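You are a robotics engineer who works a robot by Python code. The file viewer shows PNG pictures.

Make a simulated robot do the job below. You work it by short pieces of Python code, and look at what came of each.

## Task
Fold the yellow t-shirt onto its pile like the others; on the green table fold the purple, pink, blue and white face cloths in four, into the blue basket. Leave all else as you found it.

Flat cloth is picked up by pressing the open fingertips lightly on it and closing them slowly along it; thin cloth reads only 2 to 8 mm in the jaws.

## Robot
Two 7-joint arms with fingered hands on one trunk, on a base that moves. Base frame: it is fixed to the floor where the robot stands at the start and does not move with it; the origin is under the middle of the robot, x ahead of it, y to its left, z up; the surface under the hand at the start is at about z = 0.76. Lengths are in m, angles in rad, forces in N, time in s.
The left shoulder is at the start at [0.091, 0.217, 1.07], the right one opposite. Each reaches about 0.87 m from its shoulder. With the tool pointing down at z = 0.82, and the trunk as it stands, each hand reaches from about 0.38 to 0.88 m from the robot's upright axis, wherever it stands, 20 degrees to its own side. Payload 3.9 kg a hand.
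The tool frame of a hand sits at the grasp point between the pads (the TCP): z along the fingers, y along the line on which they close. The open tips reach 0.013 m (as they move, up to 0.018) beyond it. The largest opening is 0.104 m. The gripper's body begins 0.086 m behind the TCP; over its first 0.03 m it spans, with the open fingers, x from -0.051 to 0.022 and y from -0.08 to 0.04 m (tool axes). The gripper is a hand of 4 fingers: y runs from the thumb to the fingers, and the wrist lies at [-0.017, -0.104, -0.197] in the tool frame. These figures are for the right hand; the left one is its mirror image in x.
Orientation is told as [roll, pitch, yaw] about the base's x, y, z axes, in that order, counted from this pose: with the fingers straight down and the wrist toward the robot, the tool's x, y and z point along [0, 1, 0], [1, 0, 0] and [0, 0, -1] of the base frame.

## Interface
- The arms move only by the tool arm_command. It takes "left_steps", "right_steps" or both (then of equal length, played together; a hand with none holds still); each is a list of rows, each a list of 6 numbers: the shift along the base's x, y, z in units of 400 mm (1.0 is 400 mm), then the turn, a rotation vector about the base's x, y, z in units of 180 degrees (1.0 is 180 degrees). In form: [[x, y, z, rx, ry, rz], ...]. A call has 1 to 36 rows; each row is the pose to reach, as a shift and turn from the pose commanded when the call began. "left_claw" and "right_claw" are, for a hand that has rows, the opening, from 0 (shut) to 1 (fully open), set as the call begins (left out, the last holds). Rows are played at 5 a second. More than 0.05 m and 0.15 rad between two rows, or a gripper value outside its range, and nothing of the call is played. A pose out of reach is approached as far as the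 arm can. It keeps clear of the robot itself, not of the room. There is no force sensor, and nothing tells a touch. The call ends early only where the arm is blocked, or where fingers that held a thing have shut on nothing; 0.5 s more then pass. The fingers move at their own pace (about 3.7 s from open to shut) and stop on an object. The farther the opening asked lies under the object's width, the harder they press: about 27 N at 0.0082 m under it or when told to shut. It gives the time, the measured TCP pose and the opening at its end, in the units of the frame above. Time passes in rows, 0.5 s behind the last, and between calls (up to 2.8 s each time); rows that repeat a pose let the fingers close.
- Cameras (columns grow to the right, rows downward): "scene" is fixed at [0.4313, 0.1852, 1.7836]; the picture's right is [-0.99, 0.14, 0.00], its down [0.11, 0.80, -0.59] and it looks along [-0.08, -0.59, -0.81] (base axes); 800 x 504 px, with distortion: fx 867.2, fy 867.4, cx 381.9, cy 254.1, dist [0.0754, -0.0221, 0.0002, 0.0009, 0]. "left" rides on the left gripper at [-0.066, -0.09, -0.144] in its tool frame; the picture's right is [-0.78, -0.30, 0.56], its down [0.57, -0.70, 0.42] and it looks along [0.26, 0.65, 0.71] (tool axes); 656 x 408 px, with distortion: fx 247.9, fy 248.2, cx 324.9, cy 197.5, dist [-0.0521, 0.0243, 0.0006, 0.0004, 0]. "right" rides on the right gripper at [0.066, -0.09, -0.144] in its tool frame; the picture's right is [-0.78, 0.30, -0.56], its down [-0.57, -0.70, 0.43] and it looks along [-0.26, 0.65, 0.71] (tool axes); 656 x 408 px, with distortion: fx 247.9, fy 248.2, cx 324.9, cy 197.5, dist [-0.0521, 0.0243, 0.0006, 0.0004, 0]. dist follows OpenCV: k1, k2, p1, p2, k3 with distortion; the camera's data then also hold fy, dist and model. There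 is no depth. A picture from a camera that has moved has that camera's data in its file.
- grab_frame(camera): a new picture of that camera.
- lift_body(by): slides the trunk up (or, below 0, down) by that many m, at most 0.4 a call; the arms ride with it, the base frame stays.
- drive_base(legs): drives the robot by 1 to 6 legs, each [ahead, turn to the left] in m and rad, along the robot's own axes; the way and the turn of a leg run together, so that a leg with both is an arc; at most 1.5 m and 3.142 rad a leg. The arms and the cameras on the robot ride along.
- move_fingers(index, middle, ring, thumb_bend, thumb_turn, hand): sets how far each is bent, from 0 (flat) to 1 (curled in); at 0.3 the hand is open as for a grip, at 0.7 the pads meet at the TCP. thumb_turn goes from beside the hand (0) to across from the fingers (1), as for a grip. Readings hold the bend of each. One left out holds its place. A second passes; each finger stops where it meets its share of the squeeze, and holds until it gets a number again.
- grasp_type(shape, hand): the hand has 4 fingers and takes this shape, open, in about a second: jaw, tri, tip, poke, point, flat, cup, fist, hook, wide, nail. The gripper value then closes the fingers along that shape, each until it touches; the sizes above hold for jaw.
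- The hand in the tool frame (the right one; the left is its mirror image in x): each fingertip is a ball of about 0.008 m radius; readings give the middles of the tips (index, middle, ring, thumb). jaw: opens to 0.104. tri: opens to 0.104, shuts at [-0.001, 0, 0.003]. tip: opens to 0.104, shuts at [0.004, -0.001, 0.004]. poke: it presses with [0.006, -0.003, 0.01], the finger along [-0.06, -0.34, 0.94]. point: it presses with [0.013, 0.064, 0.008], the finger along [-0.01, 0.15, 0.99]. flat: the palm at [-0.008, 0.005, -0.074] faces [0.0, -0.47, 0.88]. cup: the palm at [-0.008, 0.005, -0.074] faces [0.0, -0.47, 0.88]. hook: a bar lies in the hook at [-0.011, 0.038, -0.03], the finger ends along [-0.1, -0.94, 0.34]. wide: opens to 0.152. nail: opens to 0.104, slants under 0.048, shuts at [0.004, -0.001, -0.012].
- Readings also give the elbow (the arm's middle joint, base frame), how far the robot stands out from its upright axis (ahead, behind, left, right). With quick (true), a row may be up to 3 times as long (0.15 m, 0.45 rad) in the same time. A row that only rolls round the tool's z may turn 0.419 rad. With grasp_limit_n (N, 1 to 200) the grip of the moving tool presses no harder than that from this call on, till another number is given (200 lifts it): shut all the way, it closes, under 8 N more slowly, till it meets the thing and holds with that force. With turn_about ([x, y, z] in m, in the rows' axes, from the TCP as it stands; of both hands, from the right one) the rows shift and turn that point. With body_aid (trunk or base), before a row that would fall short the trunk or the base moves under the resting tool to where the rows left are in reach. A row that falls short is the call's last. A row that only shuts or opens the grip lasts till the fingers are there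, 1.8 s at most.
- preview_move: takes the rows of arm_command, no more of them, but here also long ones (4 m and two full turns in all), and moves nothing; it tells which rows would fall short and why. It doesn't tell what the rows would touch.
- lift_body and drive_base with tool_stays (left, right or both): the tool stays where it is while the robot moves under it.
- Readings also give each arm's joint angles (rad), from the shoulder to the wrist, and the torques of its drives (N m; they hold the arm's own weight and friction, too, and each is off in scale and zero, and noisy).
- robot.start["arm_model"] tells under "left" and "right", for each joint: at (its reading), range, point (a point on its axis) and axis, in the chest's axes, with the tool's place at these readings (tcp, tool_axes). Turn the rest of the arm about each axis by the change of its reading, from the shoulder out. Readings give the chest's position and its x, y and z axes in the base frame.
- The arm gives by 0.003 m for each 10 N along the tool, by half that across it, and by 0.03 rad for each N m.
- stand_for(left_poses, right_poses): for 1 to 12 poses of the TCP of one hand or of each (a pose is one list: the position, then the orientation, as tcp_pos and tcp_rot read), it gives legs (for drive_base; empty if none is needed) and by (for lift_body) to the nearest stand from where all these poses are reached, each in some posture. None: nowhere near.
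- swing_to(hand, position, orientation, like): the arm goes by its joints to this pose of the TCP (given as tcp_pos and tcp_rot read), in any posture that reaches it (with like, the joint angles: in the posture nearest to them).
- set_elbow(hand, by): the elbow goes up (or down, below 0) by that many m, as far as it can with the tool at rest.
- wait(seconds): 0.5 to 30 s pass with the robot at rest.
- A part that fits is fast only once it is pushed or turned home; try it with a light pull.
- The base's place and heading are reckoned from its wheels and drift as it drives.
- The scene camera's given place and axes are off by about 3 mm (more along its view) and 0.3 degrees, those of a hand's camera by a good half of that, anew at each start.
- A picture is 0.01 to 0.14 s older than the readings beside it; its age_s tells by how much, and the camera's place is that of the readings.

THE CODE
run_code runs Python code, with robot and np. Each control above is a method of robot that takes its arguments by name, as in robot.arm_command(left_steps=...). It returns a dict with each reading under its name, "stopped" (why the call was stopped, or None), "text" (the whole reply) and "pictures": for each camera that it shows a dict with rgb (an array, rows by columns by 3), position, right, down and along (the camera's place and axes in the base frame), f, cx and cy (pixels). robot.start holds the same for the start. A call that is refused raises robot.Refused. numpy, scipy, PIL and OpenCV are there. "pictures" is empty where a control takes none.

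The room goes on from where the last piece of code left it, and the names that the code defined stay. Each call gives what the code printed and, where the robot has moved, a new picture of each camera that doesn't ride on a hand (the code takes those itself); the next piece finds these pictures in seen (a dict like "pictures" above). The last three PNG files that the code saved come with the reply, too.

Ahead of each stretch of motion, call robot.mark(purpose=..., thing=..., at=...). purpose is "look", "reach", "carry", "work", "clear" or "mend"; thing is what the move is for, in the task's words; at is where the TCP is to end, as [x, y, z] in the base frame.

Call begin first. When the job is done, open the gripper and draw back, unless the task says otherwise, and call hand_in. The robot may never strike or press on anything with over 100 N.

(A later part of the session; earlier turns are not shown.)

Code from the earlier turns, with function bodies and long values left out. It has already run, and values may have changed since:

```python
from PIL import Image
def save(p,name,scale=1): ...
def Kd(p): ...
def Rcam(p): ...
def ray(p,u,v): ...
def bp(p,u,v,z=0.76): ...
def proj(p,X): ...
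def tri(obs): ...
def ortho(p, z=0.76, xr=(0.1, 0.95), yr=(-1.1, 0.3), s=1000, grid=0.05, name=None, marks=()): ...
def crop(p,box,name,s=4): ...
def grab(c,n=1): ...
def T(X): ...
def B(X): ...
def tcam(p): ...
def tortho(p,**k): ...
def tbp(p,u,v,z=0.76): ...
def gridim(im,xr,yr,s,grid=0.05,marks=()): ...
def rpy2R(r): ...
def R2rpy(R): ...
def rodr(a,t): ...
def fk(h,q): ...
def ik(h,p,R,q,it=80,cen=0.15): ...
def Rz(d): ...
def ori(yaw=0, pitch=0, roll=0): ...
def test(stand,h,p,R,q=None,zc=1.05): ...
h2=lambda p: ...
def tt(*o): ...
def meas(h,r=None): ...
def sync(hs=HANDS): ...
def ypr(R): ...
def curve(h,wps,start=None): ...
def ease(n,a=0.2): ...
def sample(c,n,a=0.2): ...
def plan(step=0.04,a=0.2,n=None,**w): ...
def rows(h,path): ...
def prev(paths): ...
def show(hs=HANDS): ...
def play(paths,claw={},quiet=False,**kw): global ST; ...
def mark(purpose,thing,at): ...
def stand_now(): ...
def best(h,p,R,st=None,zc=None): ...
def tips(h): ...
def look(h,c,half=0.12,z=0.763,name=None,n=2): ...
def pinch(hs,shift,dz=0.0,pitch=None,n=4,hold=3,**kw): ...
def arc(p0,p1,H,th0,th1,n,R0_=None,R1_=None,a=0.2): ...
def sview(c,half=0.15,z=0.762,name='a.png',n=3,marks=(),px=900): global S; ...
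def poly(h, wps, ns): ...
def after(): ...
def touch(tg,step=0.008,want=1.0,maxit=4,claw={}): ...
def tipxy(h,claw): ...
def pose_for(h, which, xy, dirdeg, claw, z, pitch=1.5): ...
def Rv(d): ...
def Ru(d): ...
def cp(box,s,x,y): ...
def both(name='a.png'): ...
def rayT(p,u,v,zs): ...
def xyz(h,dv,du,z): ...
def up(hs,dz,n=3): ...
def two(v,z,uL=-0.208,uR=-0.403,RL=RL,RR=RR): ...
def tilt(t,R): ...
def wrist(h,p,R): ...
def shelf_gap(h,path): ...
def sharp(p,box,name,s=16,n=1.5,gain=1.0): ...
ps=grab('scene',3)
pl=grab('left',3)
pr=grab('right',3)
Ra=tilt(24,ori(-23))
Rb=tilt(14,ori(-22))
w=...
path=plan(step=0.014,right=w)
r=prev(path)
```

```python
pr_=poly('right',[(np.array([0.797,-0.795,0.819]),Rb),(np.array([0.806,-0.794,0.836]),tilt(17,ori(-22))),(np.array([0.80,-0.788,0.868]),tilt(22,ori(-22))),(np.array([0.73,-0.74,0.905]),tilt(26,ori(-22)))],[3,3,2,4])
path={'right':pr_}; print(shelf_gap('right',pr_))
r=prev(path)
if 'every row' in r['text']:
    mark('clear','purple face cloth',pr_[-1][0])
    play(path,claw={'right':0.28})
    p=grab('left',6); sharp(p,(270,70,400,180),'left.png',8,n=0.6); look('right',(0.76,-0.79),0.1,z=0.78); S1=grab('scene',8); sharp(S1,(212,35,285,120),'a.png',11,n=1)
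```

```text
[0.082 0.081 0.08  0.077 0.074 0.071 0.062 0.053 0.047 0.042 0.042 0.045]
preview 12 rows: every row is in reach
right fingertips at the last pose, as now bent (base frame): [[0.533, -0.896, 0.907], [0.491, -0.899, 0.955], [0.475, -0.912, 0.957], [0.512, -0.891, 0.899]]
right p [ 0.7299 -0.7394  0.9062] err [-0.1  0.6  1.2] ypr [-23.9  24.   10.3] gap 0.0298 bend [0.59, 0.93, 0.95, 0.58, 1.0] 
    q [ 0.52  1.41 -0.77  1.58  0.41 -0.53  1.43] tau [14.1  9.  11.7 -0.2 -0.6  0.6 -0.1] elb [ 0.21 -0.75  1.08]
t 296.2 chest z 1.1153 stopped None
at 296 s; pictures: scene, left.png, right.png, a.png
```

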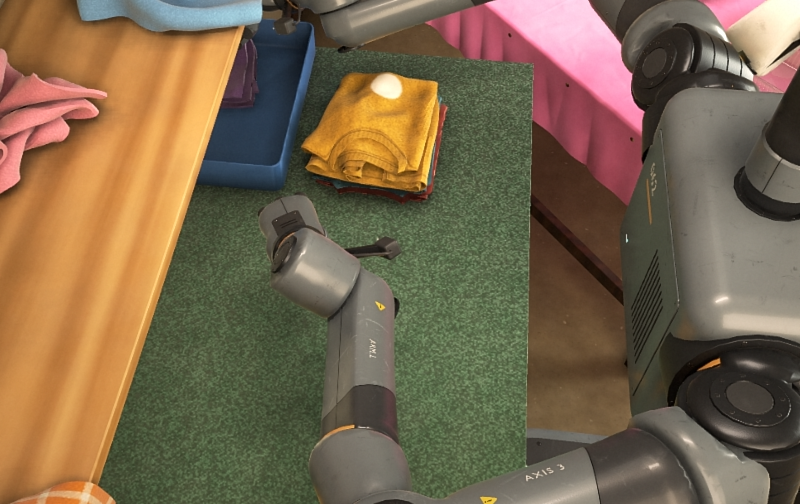

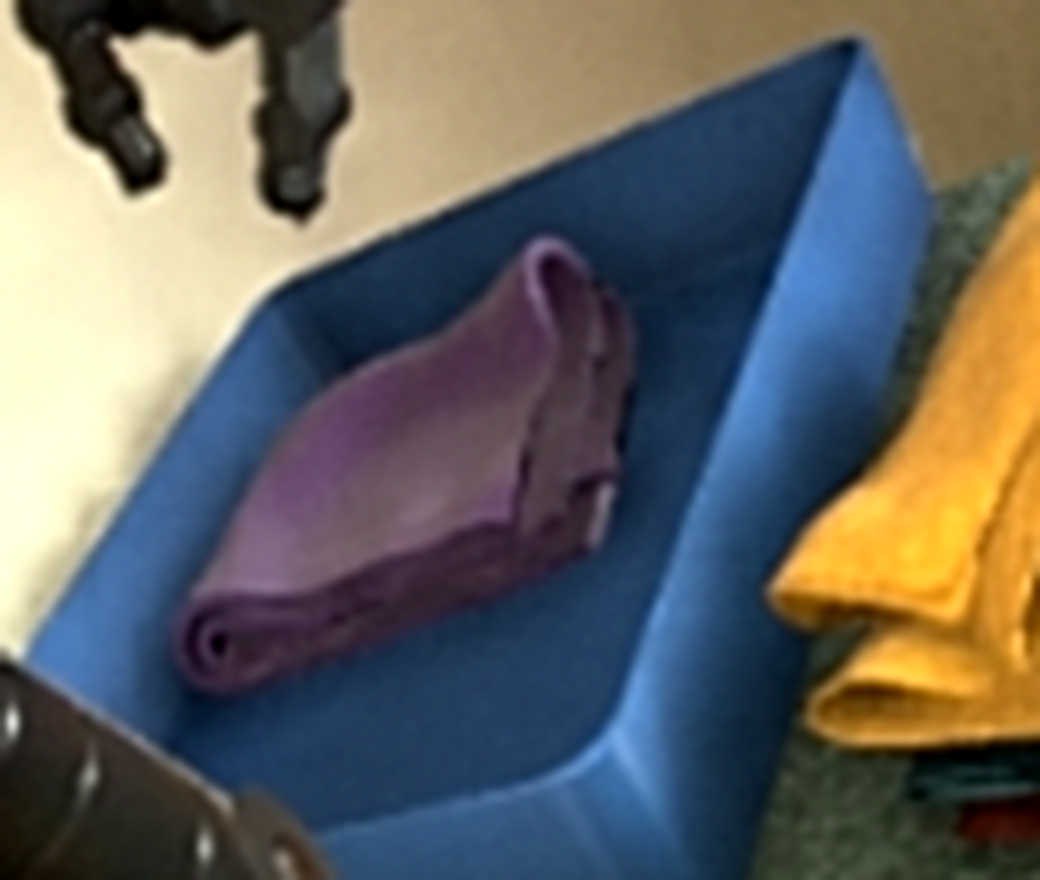

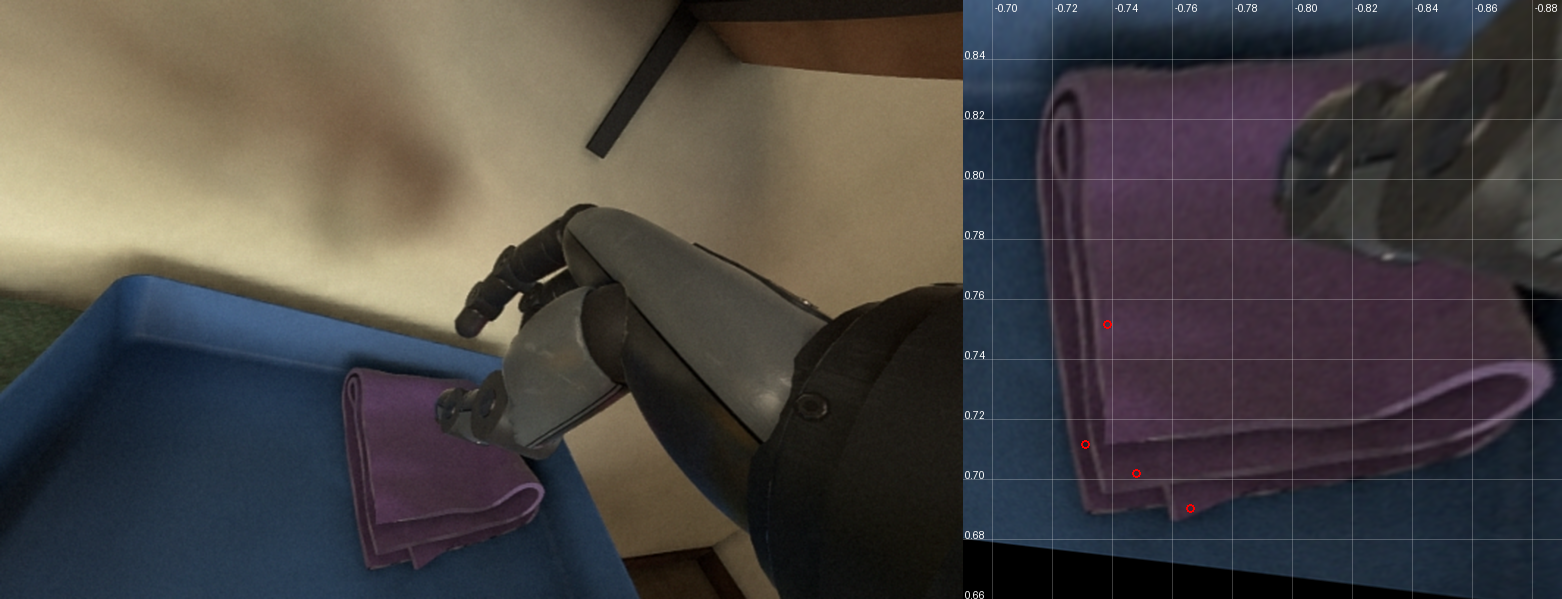

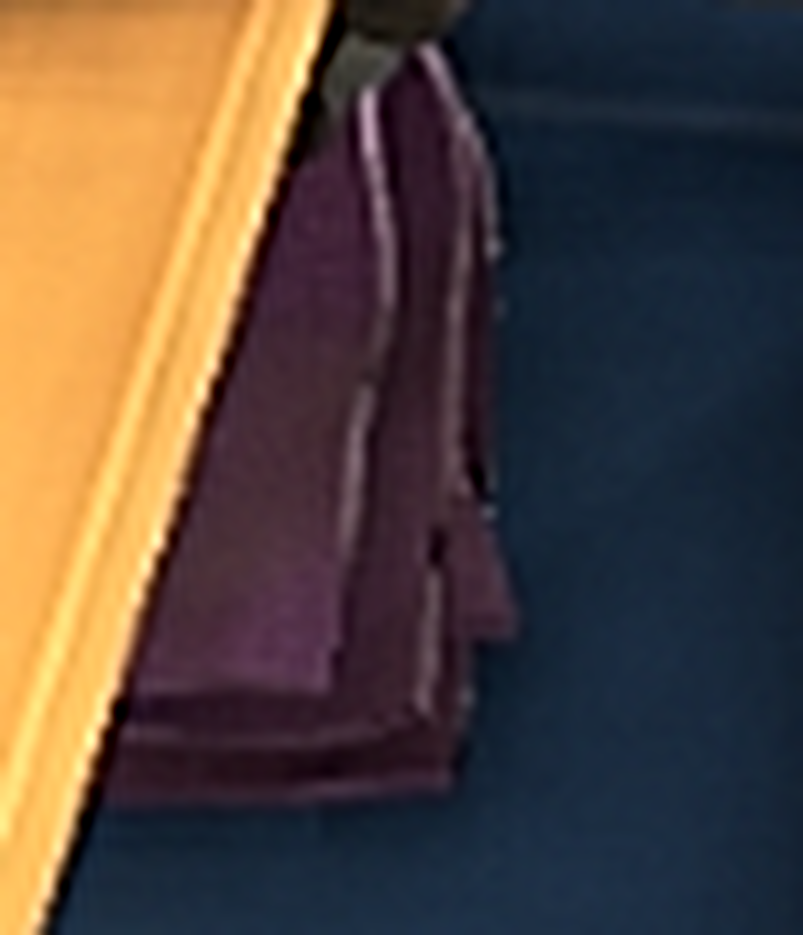

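```python
ims=[]
for k in ['Lh','Rh','LhA','RhA','Lb','L0','Rr0','L1']:
    p=globals()[k]; uv=proj(p,B(np.array([[0.79,-0.30,1.17]])))[0]; d=np.linalg.norm(T(p['position'])-[0.79,-0.3,1.17])
    print(k,T(p['position']),uv,d)
    if 0<uv[0]<656 and 0<uv[1]<408:
        h=int(0.15/d*248*1.2); box=(int(uv[0]-h),int(uv[1]-h),int(uv[0]+h),int(uv[1]+h))
        ims.append(np.array(Image.fromarray(p['rgb']).crop(box).resize((640,640),Image.LANCZOS)))
print(len(ims))
while len(ims)%3: ims.append(ims[0]*0)
Image.fromarray(np.vstack([np.hstack(ims[i:i+3]) for i in range(0,len(ims),3)])).save('a.png')
```

```text
Lh [ 0.3273 -0.1374  1.2145] [ 63.8189 208.5035] 0.49243481465557487
Rh [ 0.3234 -0.4526  1.2097] [576.6184 187.4632] 0.4925534160996799
LhA [ 0.3406 -0.375   1.3253] [160.7087 267.4061] 0.4813108185844689
RhA [ 0.2486 -0.7073  1.2931] [395.9211  17.7875] 0.6886446287036948
Lb [ 0.5653 -0.1433  1.3653] [689.5455  16.3201] 0.3364289024283382
L0 [ 0.5057 -0.0341  1.124 ] [-10000. -10000.] 0.391981978638792
Rr0 [ 0.3973 -0.3032  0.9963] [-10000. -10000.] 0.4293770968080329
L1 [ 0.3766 -0.4022  1.1236] [121.2384 -44.8024] 0.42838984205248115
4
at 296 s; pictures: a.png
```

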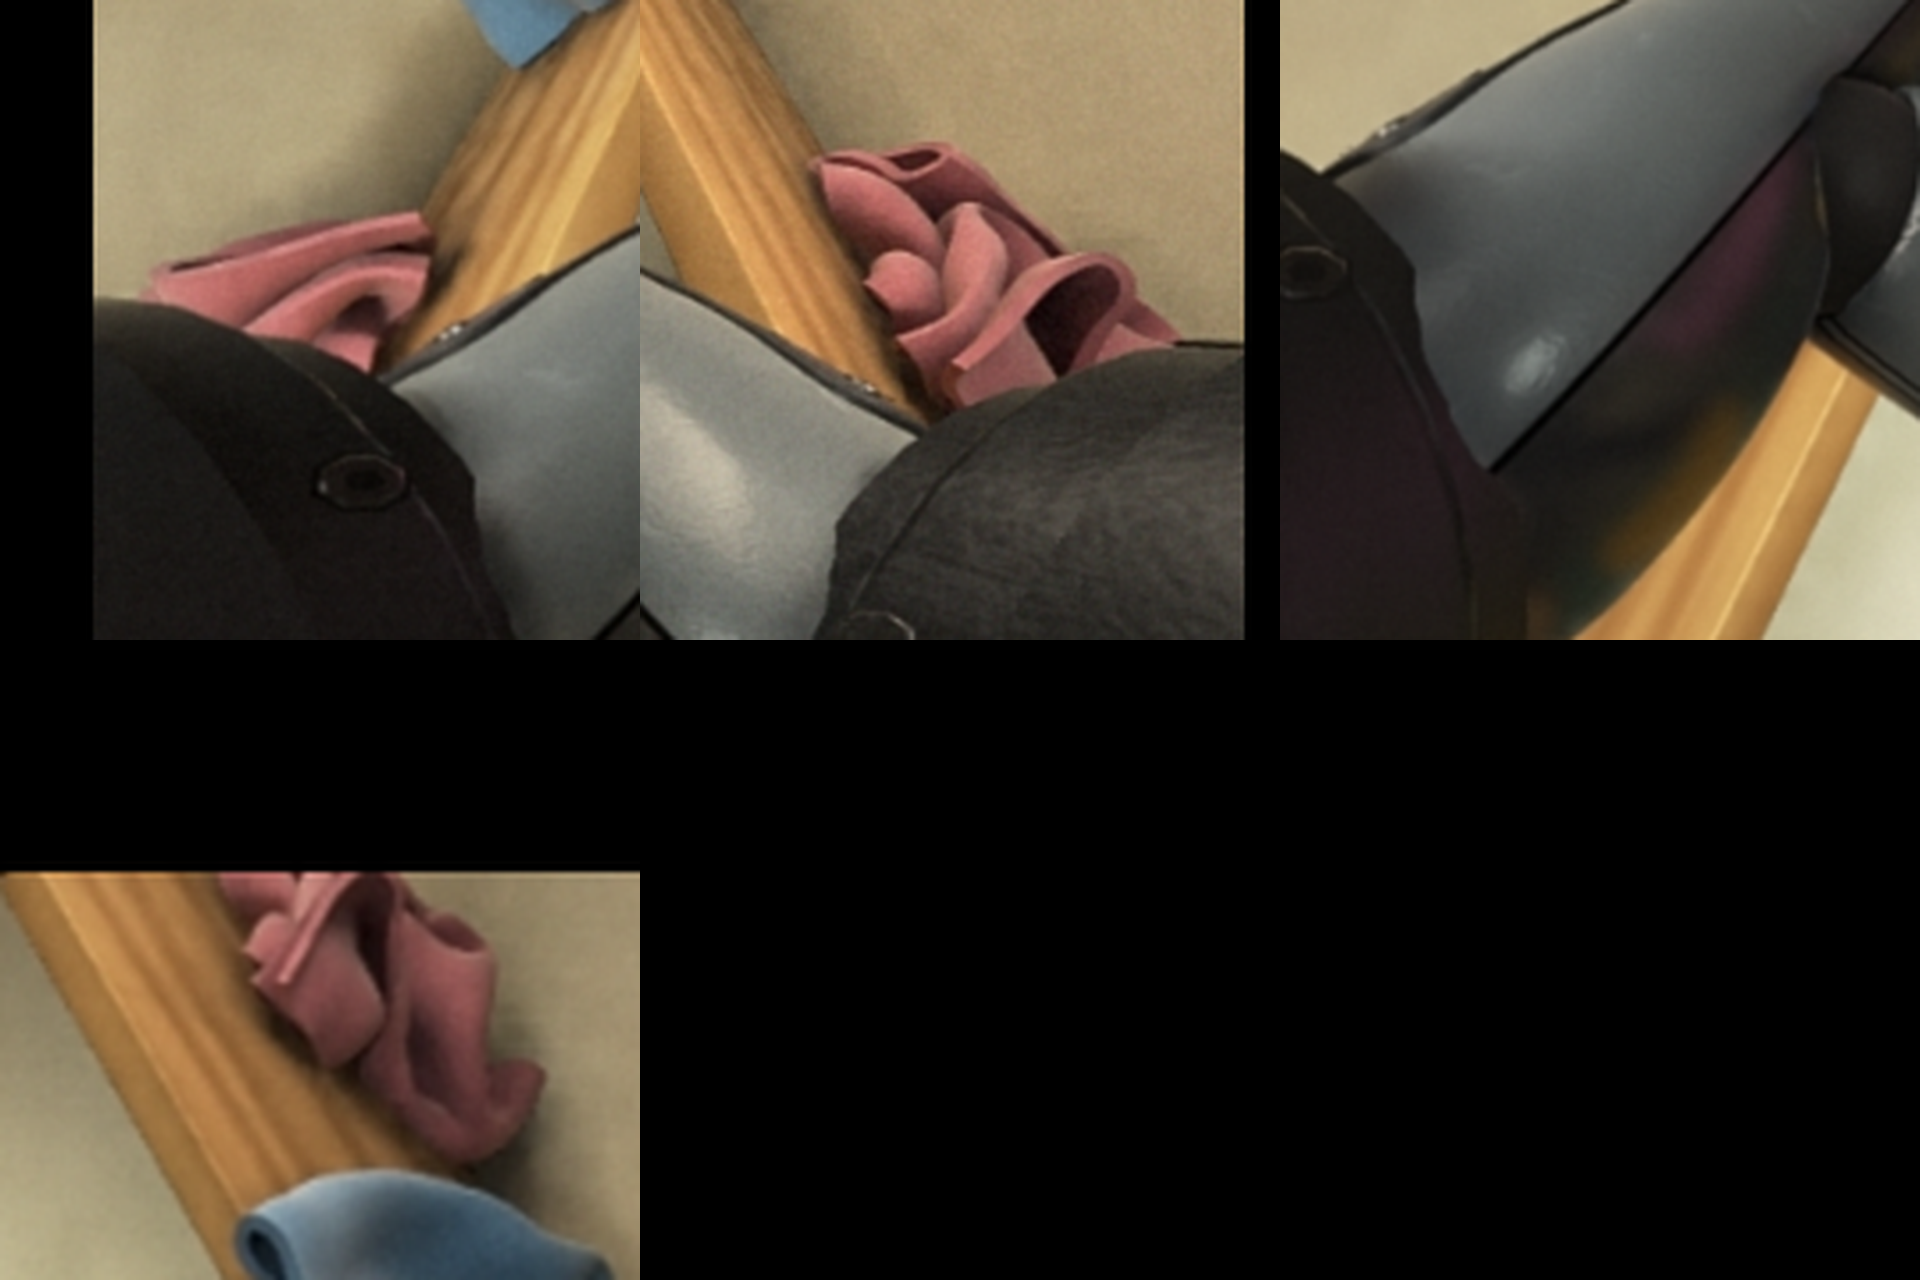

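```python
def uncrop(k,x,y):
    p=globals()[k]; uv=proj(p,B(np.array([[0.79,-0.30,1.17]])))[0]; d=np.linalg.norm(T(p['position'])-[0.79,-0.3,1.17])
    h=int(0.15/d*248*1.2); box=(int(uv[0]-h),int(uv[1]-h),int(uv[0]+h),int(uv[1]+h)); s=640/(box[2]-box[0])
    return (p,*cp(box,s,x,y))
sc=lambda x,y:(S1,*cp((0,30),6,x,y))
print('corner',tt(sc(640,385),uncrop('Rh',958-640,365),uncrop('Lh',418,215),uncrop('RhA',285,980-640)))
print('arch top',tt(sc(205,262),uncrop('Rh',1105-640,257),uncrop('Lh',160,268)))
print('neighbour',tt(sc(590,492),uncrop('Rh',898-640,338),uncrop('Lh',425,285)))
print('neighbour top',tt(sc(505,440),uncrop('Lh',390,258)))
print('left corner',tt(sc(120,888),uncrop('Rh',812-640,162)))
```

```text
corner (array([ 0.7273, -0.3327,  1.1679]), array([0.0052, 0.0008, 0.0056, 0.0036]))
arch top (array([ 0.7709, -0.3002,  1.2132]), array([0.0038, 0.002 , 0.0033]))
neighbour (array([ 0.7315, -0.3123,  1.1577]), array([0.0052, 0.0039, 0.0075]))
neighbour top (array([ 0.7386, -0.3135,  1.1697]), array([0.0012, 0.0012]))
left corner (array([ 0.7711, -0.218 ,  1.1598]), array([0.002, 0.002]))
at 296 s; pictures: none, as the robot has not moved
```

```python
ps_={'pink':('right',(0.745,-0.327,1.175),ori(65,0,-25)),'pink2':('right',(0.745,-0.327,1.175),ori(45,15,-25)),'hang':('right',(0.44,-0.40,1.10),ori(65,0)),'hang0':('right',(0.44,-0.40,1.10),ori(10,0)),'2R':('right',(0.42,-0.44,1.04),ori(5,0)),'2L':('left',(0.42,-0.2,1.04),ori(-5,0)),
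'air':('left',(0.47,-0.35,0.86),ori(-55,5,-28)),'endL':('left',(0.42,-0.2,0.787),ori(8,3)),'apex':('right',(0.59,-0.44,0.855),ori(0,0)),'fold2':('left',(0.45,-0.45,0.79),ori(-81,0)),'pick':('right',(0.45,-0.335,0.775),ori(76,-5))}
for v0 in (-0.038,-0.08):
  for zc in (1.115,1.2,1.28):
    print(v0,zc,{k:float(best(h,np.array(p),R,st=(v0,-0.251,-0.3),zc=zc)[0]) for k,(h,p,R) in ps_.items()})
```

```text
-0.038 1.115 {'pink': 0.69, 'pink2': 0.97, 'hang': 0.36, 'hang0': 0.08, '2R': -0.92, '2L': -0.01, 'air': 0.7, 'endL': 0.41, 'apex': 0.6, 'fold2': 0.72, 'pick': 0.46}
-0.038 1.2 {'pink': 0.86, 'pink2': 1.06, 'hang': 0.25, 'hang0': -0.3, '2R': -1.45, '2L': -0.33, 'air': 0.83, 'endL': 0.57, 'apex': 0.75, 'fold2': 0.62, 'pick': 0.63}
-0.038 1.28 {'pink': 0.96, 'pink2': 1.11, 'hang': 0.22, 'hang0': -0.29, '2R': -0.42, '2L': 0.18, 'air': 0.83, 'endL': 0.75, 'apex': 0.94, 'fold2': 0.49, 'pick': 0.84}
-0.08 1.115 {'pink': -0.16, 'pink2': 0.86, 'hang': 0.51, 'hang0': 0.22, '2R': 0.08, '2L': 0.15, 'air': 0.88, 'endL': 0.43, 'apex': 0.79, 'fold2': 0.66, 'pick': 0.63}
-0.08 1.2 {'pink': 0.29, 'pink2': 1.0, 'hang': 0.41, 'hang0': 0.14, '2R': 0.05, '2L': 0.13, 'air': 0.85, 'endL': 0.64, 'apex': 0.91, 'fold2': 0.55, 'pick': 0.79}
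-0.08 1.28 {'pink': 0.59, 'pink2': 0.98, 'hang': 0.38, 'hang0': 0.14, '2R': 0.11, '2L': 0.21, 'air': 0.74, 'endL': 0.75, 'apex': 1.09, 'fold2': 0.4, 'pick': 1.02}
at 296 s; pictures: none, as the robot has not moved
```

```python
def shelf_gap(h,path):
    out=[]
    for p,R in path:
        g=[]
        sx=1 if h=='right' else -1
        for q,rad in ((wrist(h,p,R),0.065),(p+R@np.array([-0.01*sx,0.0,-0.08]),0.052),(p+R@np.array([0,-0.05,-0.14]),0.05),(p+R@np.array([0,0.025,0]),0.015),(p+R@np.array([0,-0.025,0]),0.015),(p+R@np.array([0.066*sx,-0.09,-0.144]),0.025)):
            dv=max(0.61-q[0],0); dz=max(1.13-q[2],q[2]-1.148,0); g.append(np.hypot(dv,dz)-rad)
        out.append(min(g))
    return np.round(out,3)
pre=np.array([0.672,-0.315,1.24])
mark('reach','pink face cloth',pre)
ST=robot.drive_base(legs=[[-0.115,0]]); after()
path=plan(step=0.04,left=[(np.array([0.45,-0.335,1.04]),ori(-50,12,-4)),(np.array([0.53,-0.32,1.20]),ori(-40,15,0)),(pre,ori(-35,15,0))],
          right=[(np.array([0.53,-0.68,0.94]),ori(5,15,0)),(np.array([0.45,-0.58,0.95]),ori(50,5,15))])
print(shelf_gap('left',path['left']),shelf_gap('right',path['right']))
r=prev(path)
if 'every row' in r['text'] and shelf_gap('left',path['left']).min()>0.03:
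    play(path,claw={'left':0.4,'right':0.55})
    pA=grab('left',4); save(pA,'left.png',2)
```

```text
stand [-0.0808 -0.2508 -0.2825] 1.1157
left p [ 0.4273 -0.3602  0.8945] err [0. 0. 0.] ypr [-58.   13.7  -7.9] gap 0.0312 bend [0.58, 0.93, 0.95, 0.57, 1.0] 
    q [ 1.49  0.9  -1.66  2.04  0.85 -0.38  0.97] tau [11.4  2.9  6.6 -0.4 -1.3  0.8  0.2] elb [0.27 0.1  1.15]
right p [ 0.6143 -0.7389  0.907 ] err [0. 0. 0.] ypr [-23.9  24.   10.3] gap 0.0298 bend [0.59, 0.93, 0.95, 0.58, 1.0] 
    q [ 0.52  1.41 -0.77  1.58  0.42 -0.53  1.43] tau [13.7  9.2 11.6 -0.2 -0.6  0.5 -0.1] elb [ 0.09 -0.75  1.08]
t 297.8 chest z 1.1157 stopped None
[0.168 0.163 0.144 0.124 0.109 0.1   0.094 0.091 0.077 0.069 0.067 0.066 0.068 0.07  0.071] [0.102 0.099 0.096 0.095 0.096 0.099 0.104 0.108 0.113 0.117 0.12  0.122 0.124 0.124 0.12 ]
preview 15 rows: every row is in reach
left fingertips at the last pose, as now bent (base frame): [[0.581, -0.496, 1.242], [0.571, -0.454, 1.284], [0.582, -0.438, 1.29], [0.558, -0.456, 1.231]]
right fingertips at the last pose, as now bent (base frame): [[0.303, -0.654, 0.95], [0.299, -0.696, 0.991], [0.308, -0.715, 0.993], [0.273, -0.686, 0.945]]
left p [ 0.6723 -0.3151  1.2397] err [ 0.3 -0.1 -0.3] ypr [-34.9  14.9   0.1] gap 0.0403 bend [0.54, 0.93, 0.95, 0.55, 1.0] 
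    q [ 2.02  0.46 -1.35  0.74  1.78 -1.    0.17] tau [14.8  5.5  3.6 -2.  -1.4  1.3  0.1] elb [ 0.27 -0.06  1.28]
right p [ 0.4502 -0.5793  0.9497] err [ 0.2  0.7 -0.3] ypr [49.9  5.  15.2] gap 0.0559 bend [0.49, 0.93, 0.95, 0.48, 1.0] 
    q [ 0.82  1.65 -0.78  1.75  2.36 -1.07 -0.64] tau [12.3  7.3 11.1 -1.6 -0.   0.6 -0.1] elb [ 0.08 -0.75  1.17]
t 301.3 chest z 1.1157 stopped None
at 301 s; pictures: scene, left.png
```

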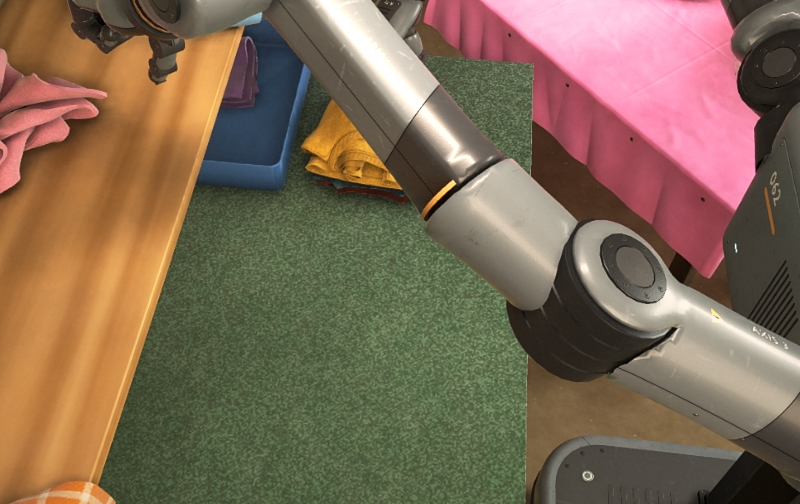

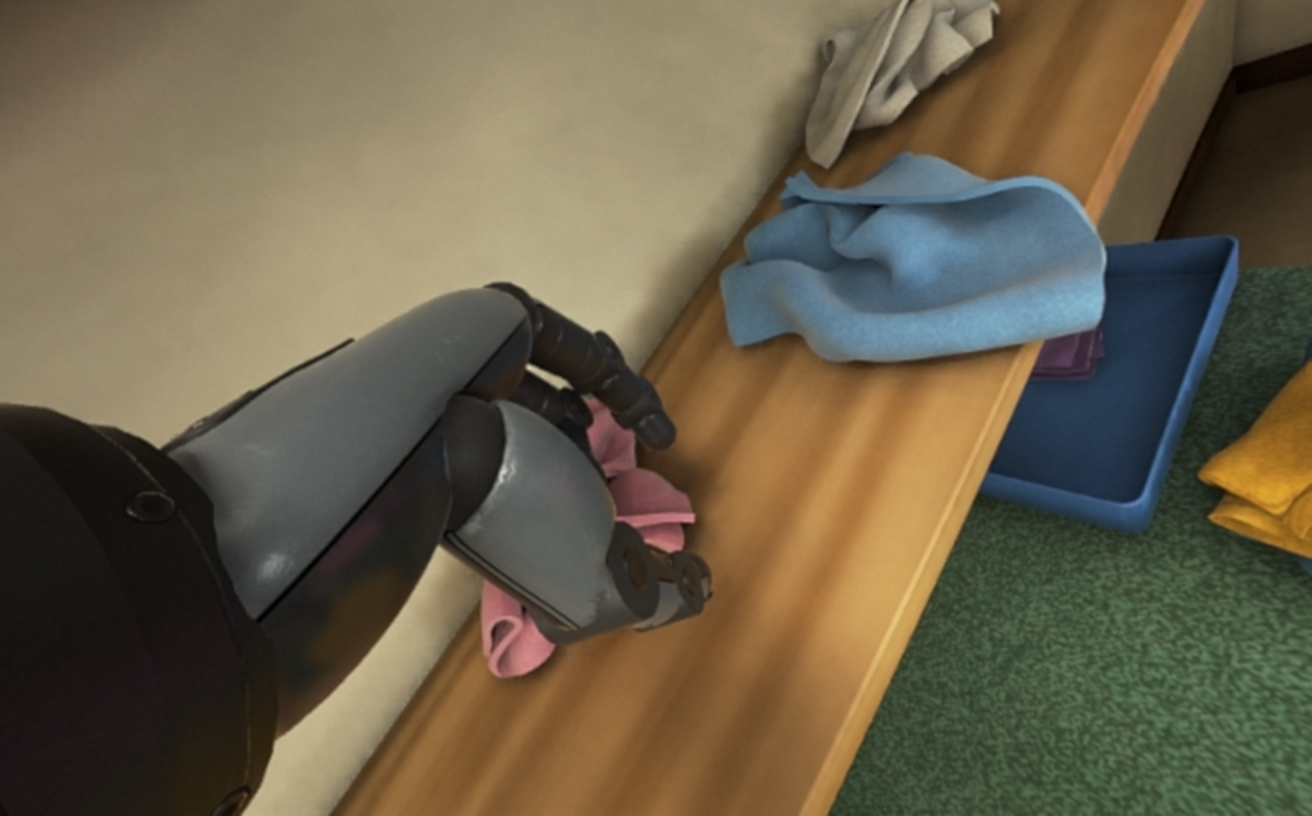

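```python
sharp(pA,(290,190,370,290),'a.png',11,n=0.6)
print('corner',tt((pA,346.5,258.5),uncrop('Rh',958-640,365),uncrop('RhA',285,980-640)))
print('corner',tt((pA,346.5,258.5),sc(640,385)))
print('neigh',tt((pA,341,273),uncrop('Rh',898-640,338)))
print('edge dir',tt((pA,310,258.5),sc(330,335)))
sharp(globals()['Rh'],(535,140,625,215),'b.png',11,n=0.6)
sharp(globals()['RhA'],(360,0,440,80),'c.png',11,n=0.6)
```

```text
corner (array([ 0.7329, -0.3294,  1.1652]), array([0.0063, 0.0034, 0.0031]))
corner (array([ 0.7162, -0.3233,  1.1761]), array([0.0007, 0.0007]))
neigh (array([ 0.7338, -0.3122,  1.1559]), array([0.0036, 0.0036]))
edge dir (array([ 0.7533, -0.3052,  1.1929]), array([0.0064, 0.0064]))
at 301 s; pictures: a.png, b.png, c.png
```

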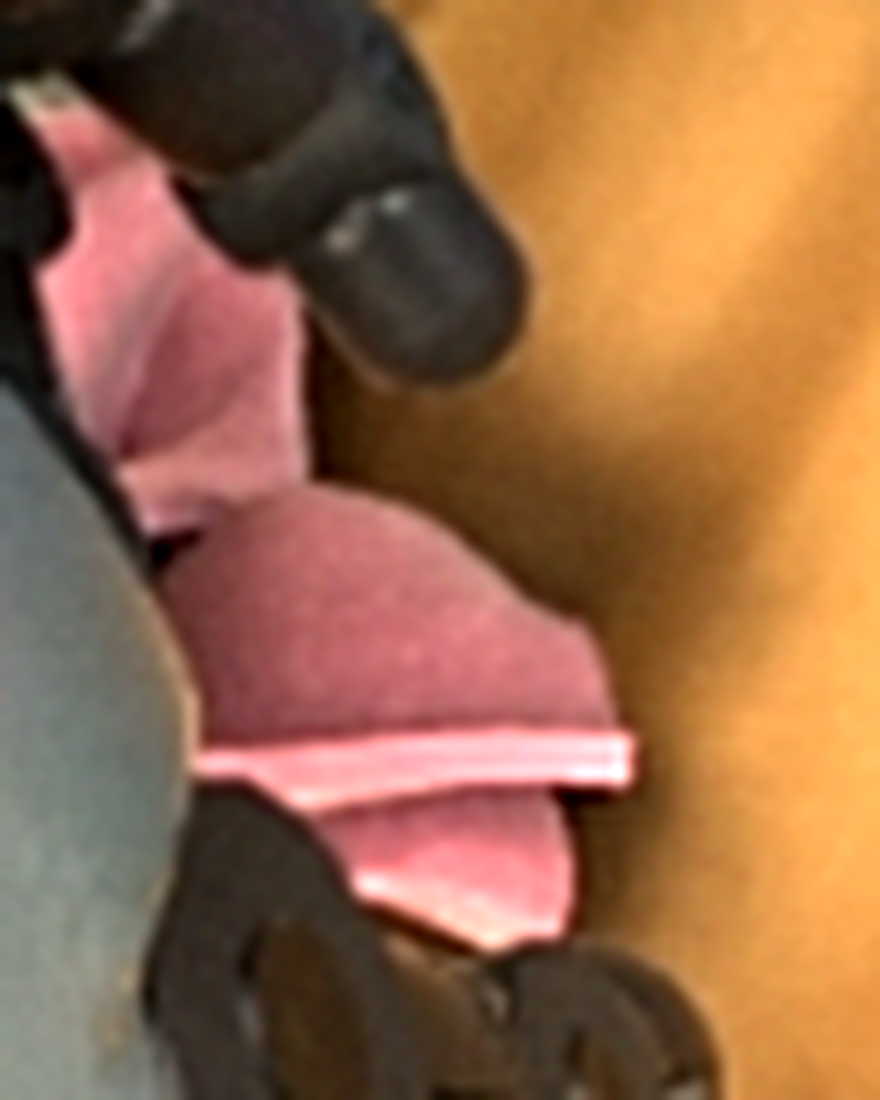

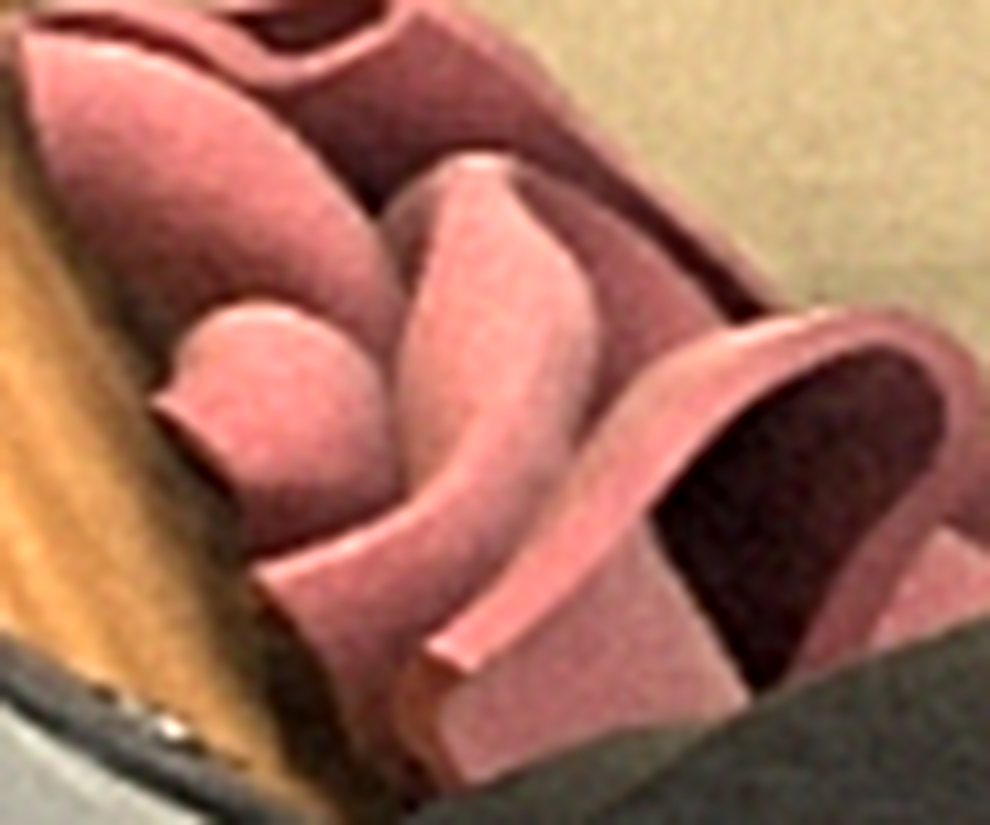

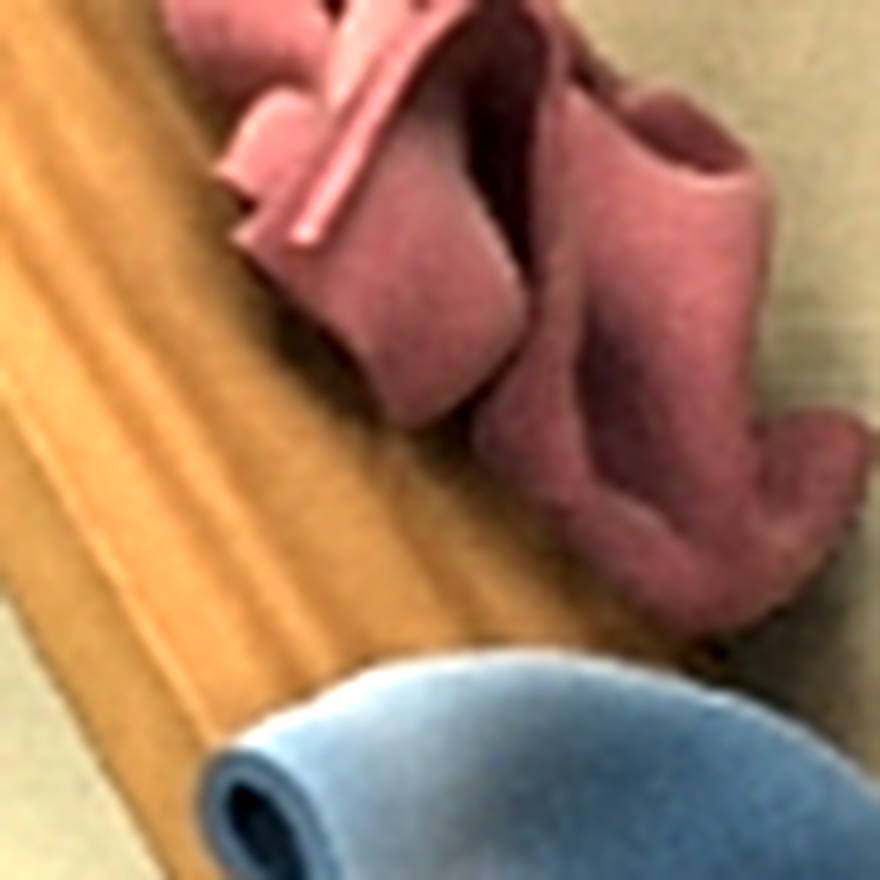

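```python
Rg=ori(-52,4,24); Q=np.array([0.746,-0.319,1.177])
print(best('left',Q,Rg,st=(-0.035,-0.251,-0.3))[:2])
pre=Q-0.04*Rg[:,2]
mark('reach','pink face cloth',pre)
ST=robot.drive_base(legs=[[0.047,0]]); after()
path=plan(step=0.02,left=[(pre,Rg)]); print(shelf_gap('left',path['left']))
r=prev(path); prev({'left':[(Q,Rg)]})
if 'every row' in r['text']:
    play(path,claw={'left':0.24})
    pB=grab('left',4); save(pB,'left.png',2); sharp(pB,(290,200,390,300),'a.png',10,n=0.5); S2=grab('scene',3); crop(S2,(0,0,240,200),'b.png',5); print(tips('left'))
```

```text
(np.float64(0.3), array([ 1.96,  0.2 , -1.25,  0.46,  1.55, -1.07, -0.31]))
stand [-0.0325 -0.2516 -0.3172] 1.1158
left p [ 0.7207 -0.3161  1.2377] err [0. 0. 0.] ypr [-34.9  14.8   0.1] gap 0.0403 bend [0.54, 0.93, 0.95, 0.55, 1.0] 
    q [ 2.02  0.46 -1.35  0.74  1.78 -1.    0.17] tau [15.1  5.3  4.3 -2.3 -1.2  1.   0.2] elb [ 0.31 -0.06  1.27]
right p [ 0.4976 -0.5804  0.9482] err [0. 0. 0.] ypr [49.9  4.9 15.3] gap 0.0559 bend [0.49, 0.93, 0.95, 0.48, 1.0] 
    q [ 0.82  1.65 -0.78  1.74  2.35 -1.07 -0.64] tau [13.4  7.5 11.6 -1.8  0.   0.4 -0.1] elb [ 0.12 -0.75  1.16]
t 302.8 chest z 1.1158 stopped None
[0.068 0.066 0.064 0.061 0.059 0.057 0.055 0.053 0.051 0.049 0.049]
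preview 11 rows: left hand would fall short: row 8, 9, 10, 11 (row 8: the arm is stretched; short by 0.003 m and 0.052 rad; the last pose is in reach with the trunk moved by 0.05 m; with body_aid the robot looks for a place from which the rows are in reach)
left fingertips at the last pose, as now bent (base frame): [[0.63, -0.526, 1.21], [0.614, -0.496, 1.261], [0.625, -0.486, 1.276], [0.614, -0.47, 1.21]]
preview 1 rows: every row is in reach
left fingertips at the last pose, as now bent (base frame): [[0.646, -0.522, 1.173], [0.63, -0.492, 1.225], [0.641, -0.481, 1.239], [0.63, -0.466, 1.174]]
at 303 s; pictures: scene
```

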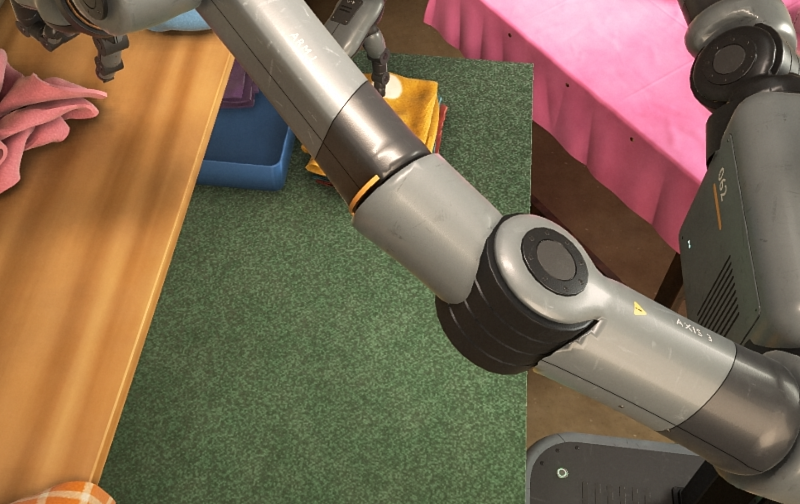

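```python
Rg=ori(-48,7,26); pre=Q+[-0.028,-0.012,0.024]
path=plan(step=0.02,left=[(pre,Rg)]); print(shelf_gap('left',path['left']))
r=prev(path); prev({'left':[(Q,Rg)]})
if 'every row' in r['text']:
    play(path,claw={'left':0.24})
    pB=grab('left',4); save(pB,'left.png',2); sharp(pB,(290,200,390,300),'a.png',10,n=0.5); S2=grab('scene',3); crop(S2,(0,0,240,200),'b.png',5); print(tips('left'))
```

```text
[0.067 0.064 0.059 0.055 0.051 0.047 0.043 0.039 0.036 0.035]
preview 10 rows: every row is in reach
left fingertips at the last pose, as now bent (base frame): [[0.618, -0.526, 1.198], [0.598, -0.496, 1.248], [0.607, -0.484, 1.263], [0.598, -0.472, 1.196]]
preview 1 rows: every row is in reach
left fingertips at the last pose, as now bent (base frame): [[0.648, -0.522, 1.174], [0.628, -0.491, 1.224], [0.637, -0.48, 1.239], [0.628, -0.467, 1.172]]
left p [ 0.7153 -0.3312  1.2029] err [-2.7 -0.2  1.9] ypr [-47.9   7.2  26.1] gap 0.0228 bend [0.61, 0.93, 0.95, 0.6, 1.0] 
    q [ 2.04  0.42 -1.49  0.89  1.57 -0.99  0.06] tau [14.1  6.5  4.  -2.7 -1.6  1.1  0.1] elb [ 0.31 -0.07  1.27]
t 305.3 chest z 1.1157 stopped None
[[ 0.7251 -0.3496  1.197 ]
 [ 0.7016 -0.3319  1.248 ]
 [ 0.7081 -0.3177  1.2629]
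 [ 0.7028 -0.3148  1.1979]]
at 305 s; pictures: scene, left.png, a.png, b.png
```

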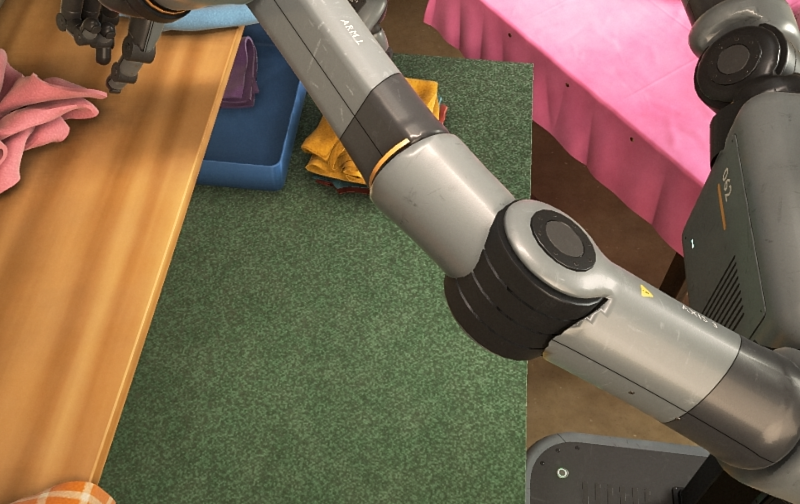

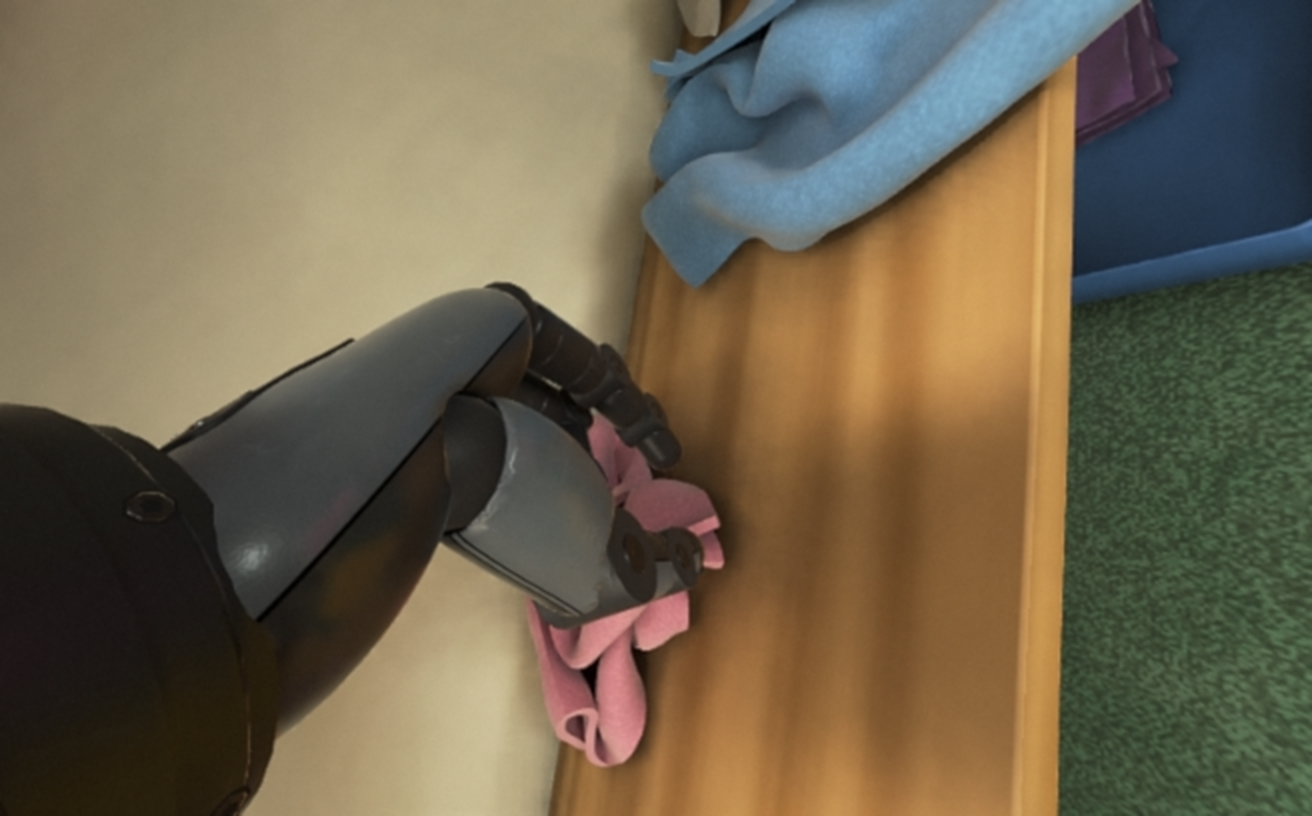

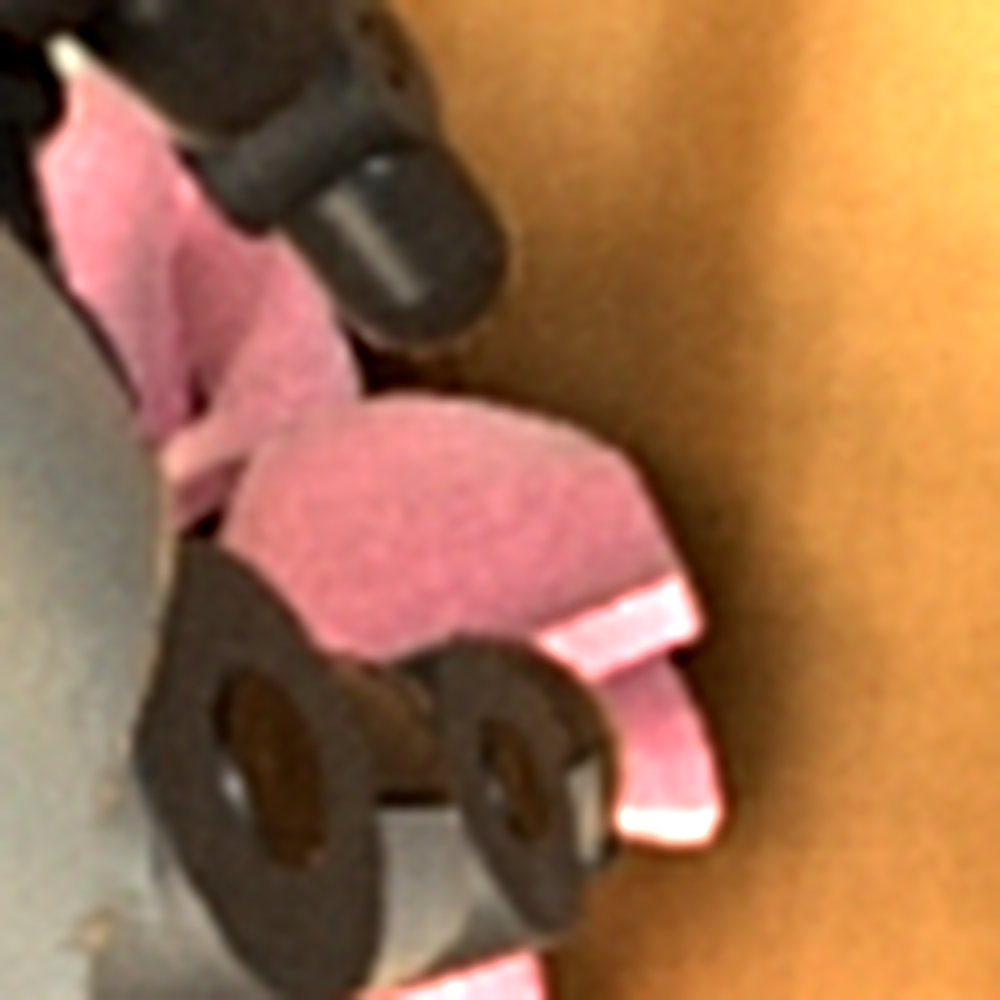

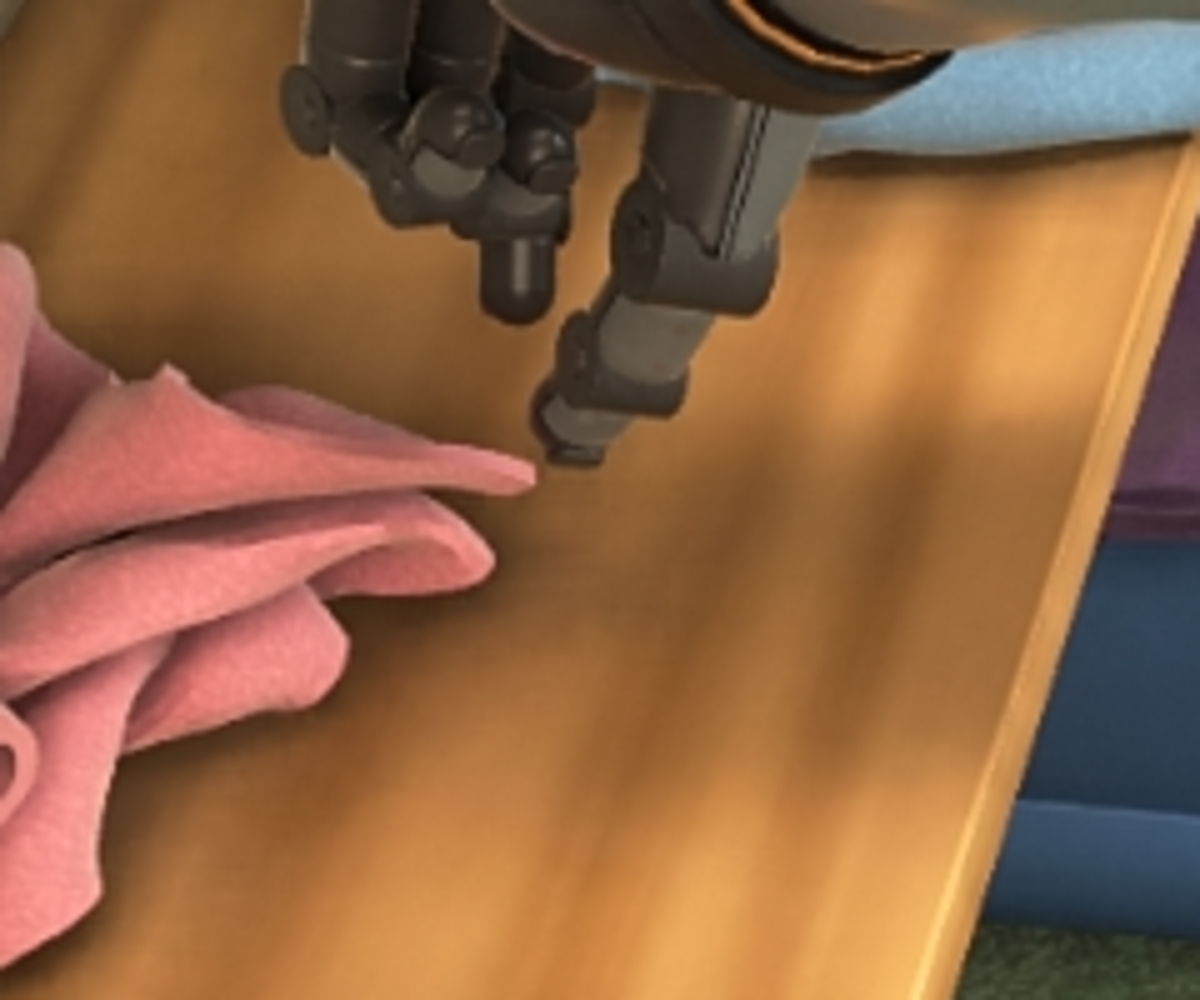

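```python
cB=(pB,*cp((290,200),10,688,605))
print('A+B',tt((pA,346.5,258.5),cB)); print('B+scene',tt(cB,(S2,106.3,94.8)))
print('neigh',tt((pA,*cp((290,190),11,560,935)),(pB,*cp((290,200),10,712,825))), tt((pB,*cp((290,200),10,712,825)),(S2,98.3,112)))
print('skirt',tt((pA,*cp((290,190),11,580,622)),(pB,*cp((290,200),10,622,457))))
print('tips in scene',proj(S2,B(tips('left')))*5+2)
print('tips in left',(proj(pB,B(tips('left')))-[290,200])*10+5)
print('edge', tt((pB,*cp((290,200),10,570,655)),(S2,*cp((0,0),5,440,450))))
```

```text
A+B (array([ 0.7229, -0.3242,  1.169 ]), array([0.0003, 0.0003]))
B+scene (array([ 0.7177, -0.325 ,  1.1734]), array([0.0003, 0.0003]))
neigh (array([ 0.7238, -0.3071,  1.163 ]), array([0.0002, 0.0002])) (array([ 0.7224, -0.3079,  1.1652]), array([0.0008, 0.0008]))
skirt (array([ 0.7452, -0.335 ,  1.1626]), array([0.0001, 0.0001]))
tips in scene [[503.5071 299.8148]
 [525.3779 161.1772]
 [445.4585 143.0836]
 [561.7201 426.3693]]
tips in left [[ 430.3164  238.3481]
 [-158.7588  396.9033]
 [-479.174   592.2107]
 [ 498.2659  752.3916]]
edge (array([ 0.7315, -0.3204,  1.1785]), array([0.004, 0.004]))
at 305 s; pictures: none, as the robot has not moved
```

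```python
Q=np.array([0.7455,-0.3215,1.181]); Rg=ori(-50,9,24)
pl_=plan(step=0.012,left=[(Q+[-0.012,-0.003,0.006],Rg),(Q,Rg)])['left']
r=prev({'left':pl_})
if 'every row' in r['text']:
    mark('reach','pink face cloth',Q)
    play({'left':pl_}); print(tips('left'))
    pC=grab('left',2); sharp(pC,(290,200,390,300),'a.png',10,n=0.5); S2=grab('scene',3); crop(S2,(0,0,240,200),'b.png',5)
```

```text
preview 4 rows: every row is in reach
left fingertips at the last pose, as now bent (base frame): [[0.643, -0.517, 1.178], [0.627, -0.491, 1.228], [0.637, -0.479, 1.242], [0.632, -0.477, 1.177]]
left p [ 0.7431 -0.3212  1.1835] err [-2.4  0.3  2.5] ypr [-49.8   9.   24.1] gap 0.0228 bend [0.61, 0.93, 0.95, 0.6, 1.0] 
    q [ 1.98  0.37 -1.44  0.75  1.6  -0.93 -0.08] tau [14.2  5.1  3.8 -3.3 -1.4  1.   0.1] elb [ 0.32 -0.08  1.25]
t 307.1 chest z 1.1157 stopped None
[[ 0.7521 -0.3402  1.1784]
 [ 0.7297 -0.3194  1.2286]
 [ 0.7367 -0.3048  1.2428]
 [ 0.7312 -0.3046  1.1778]]
at 307 s; pictures: scene, a.png, b.png
```

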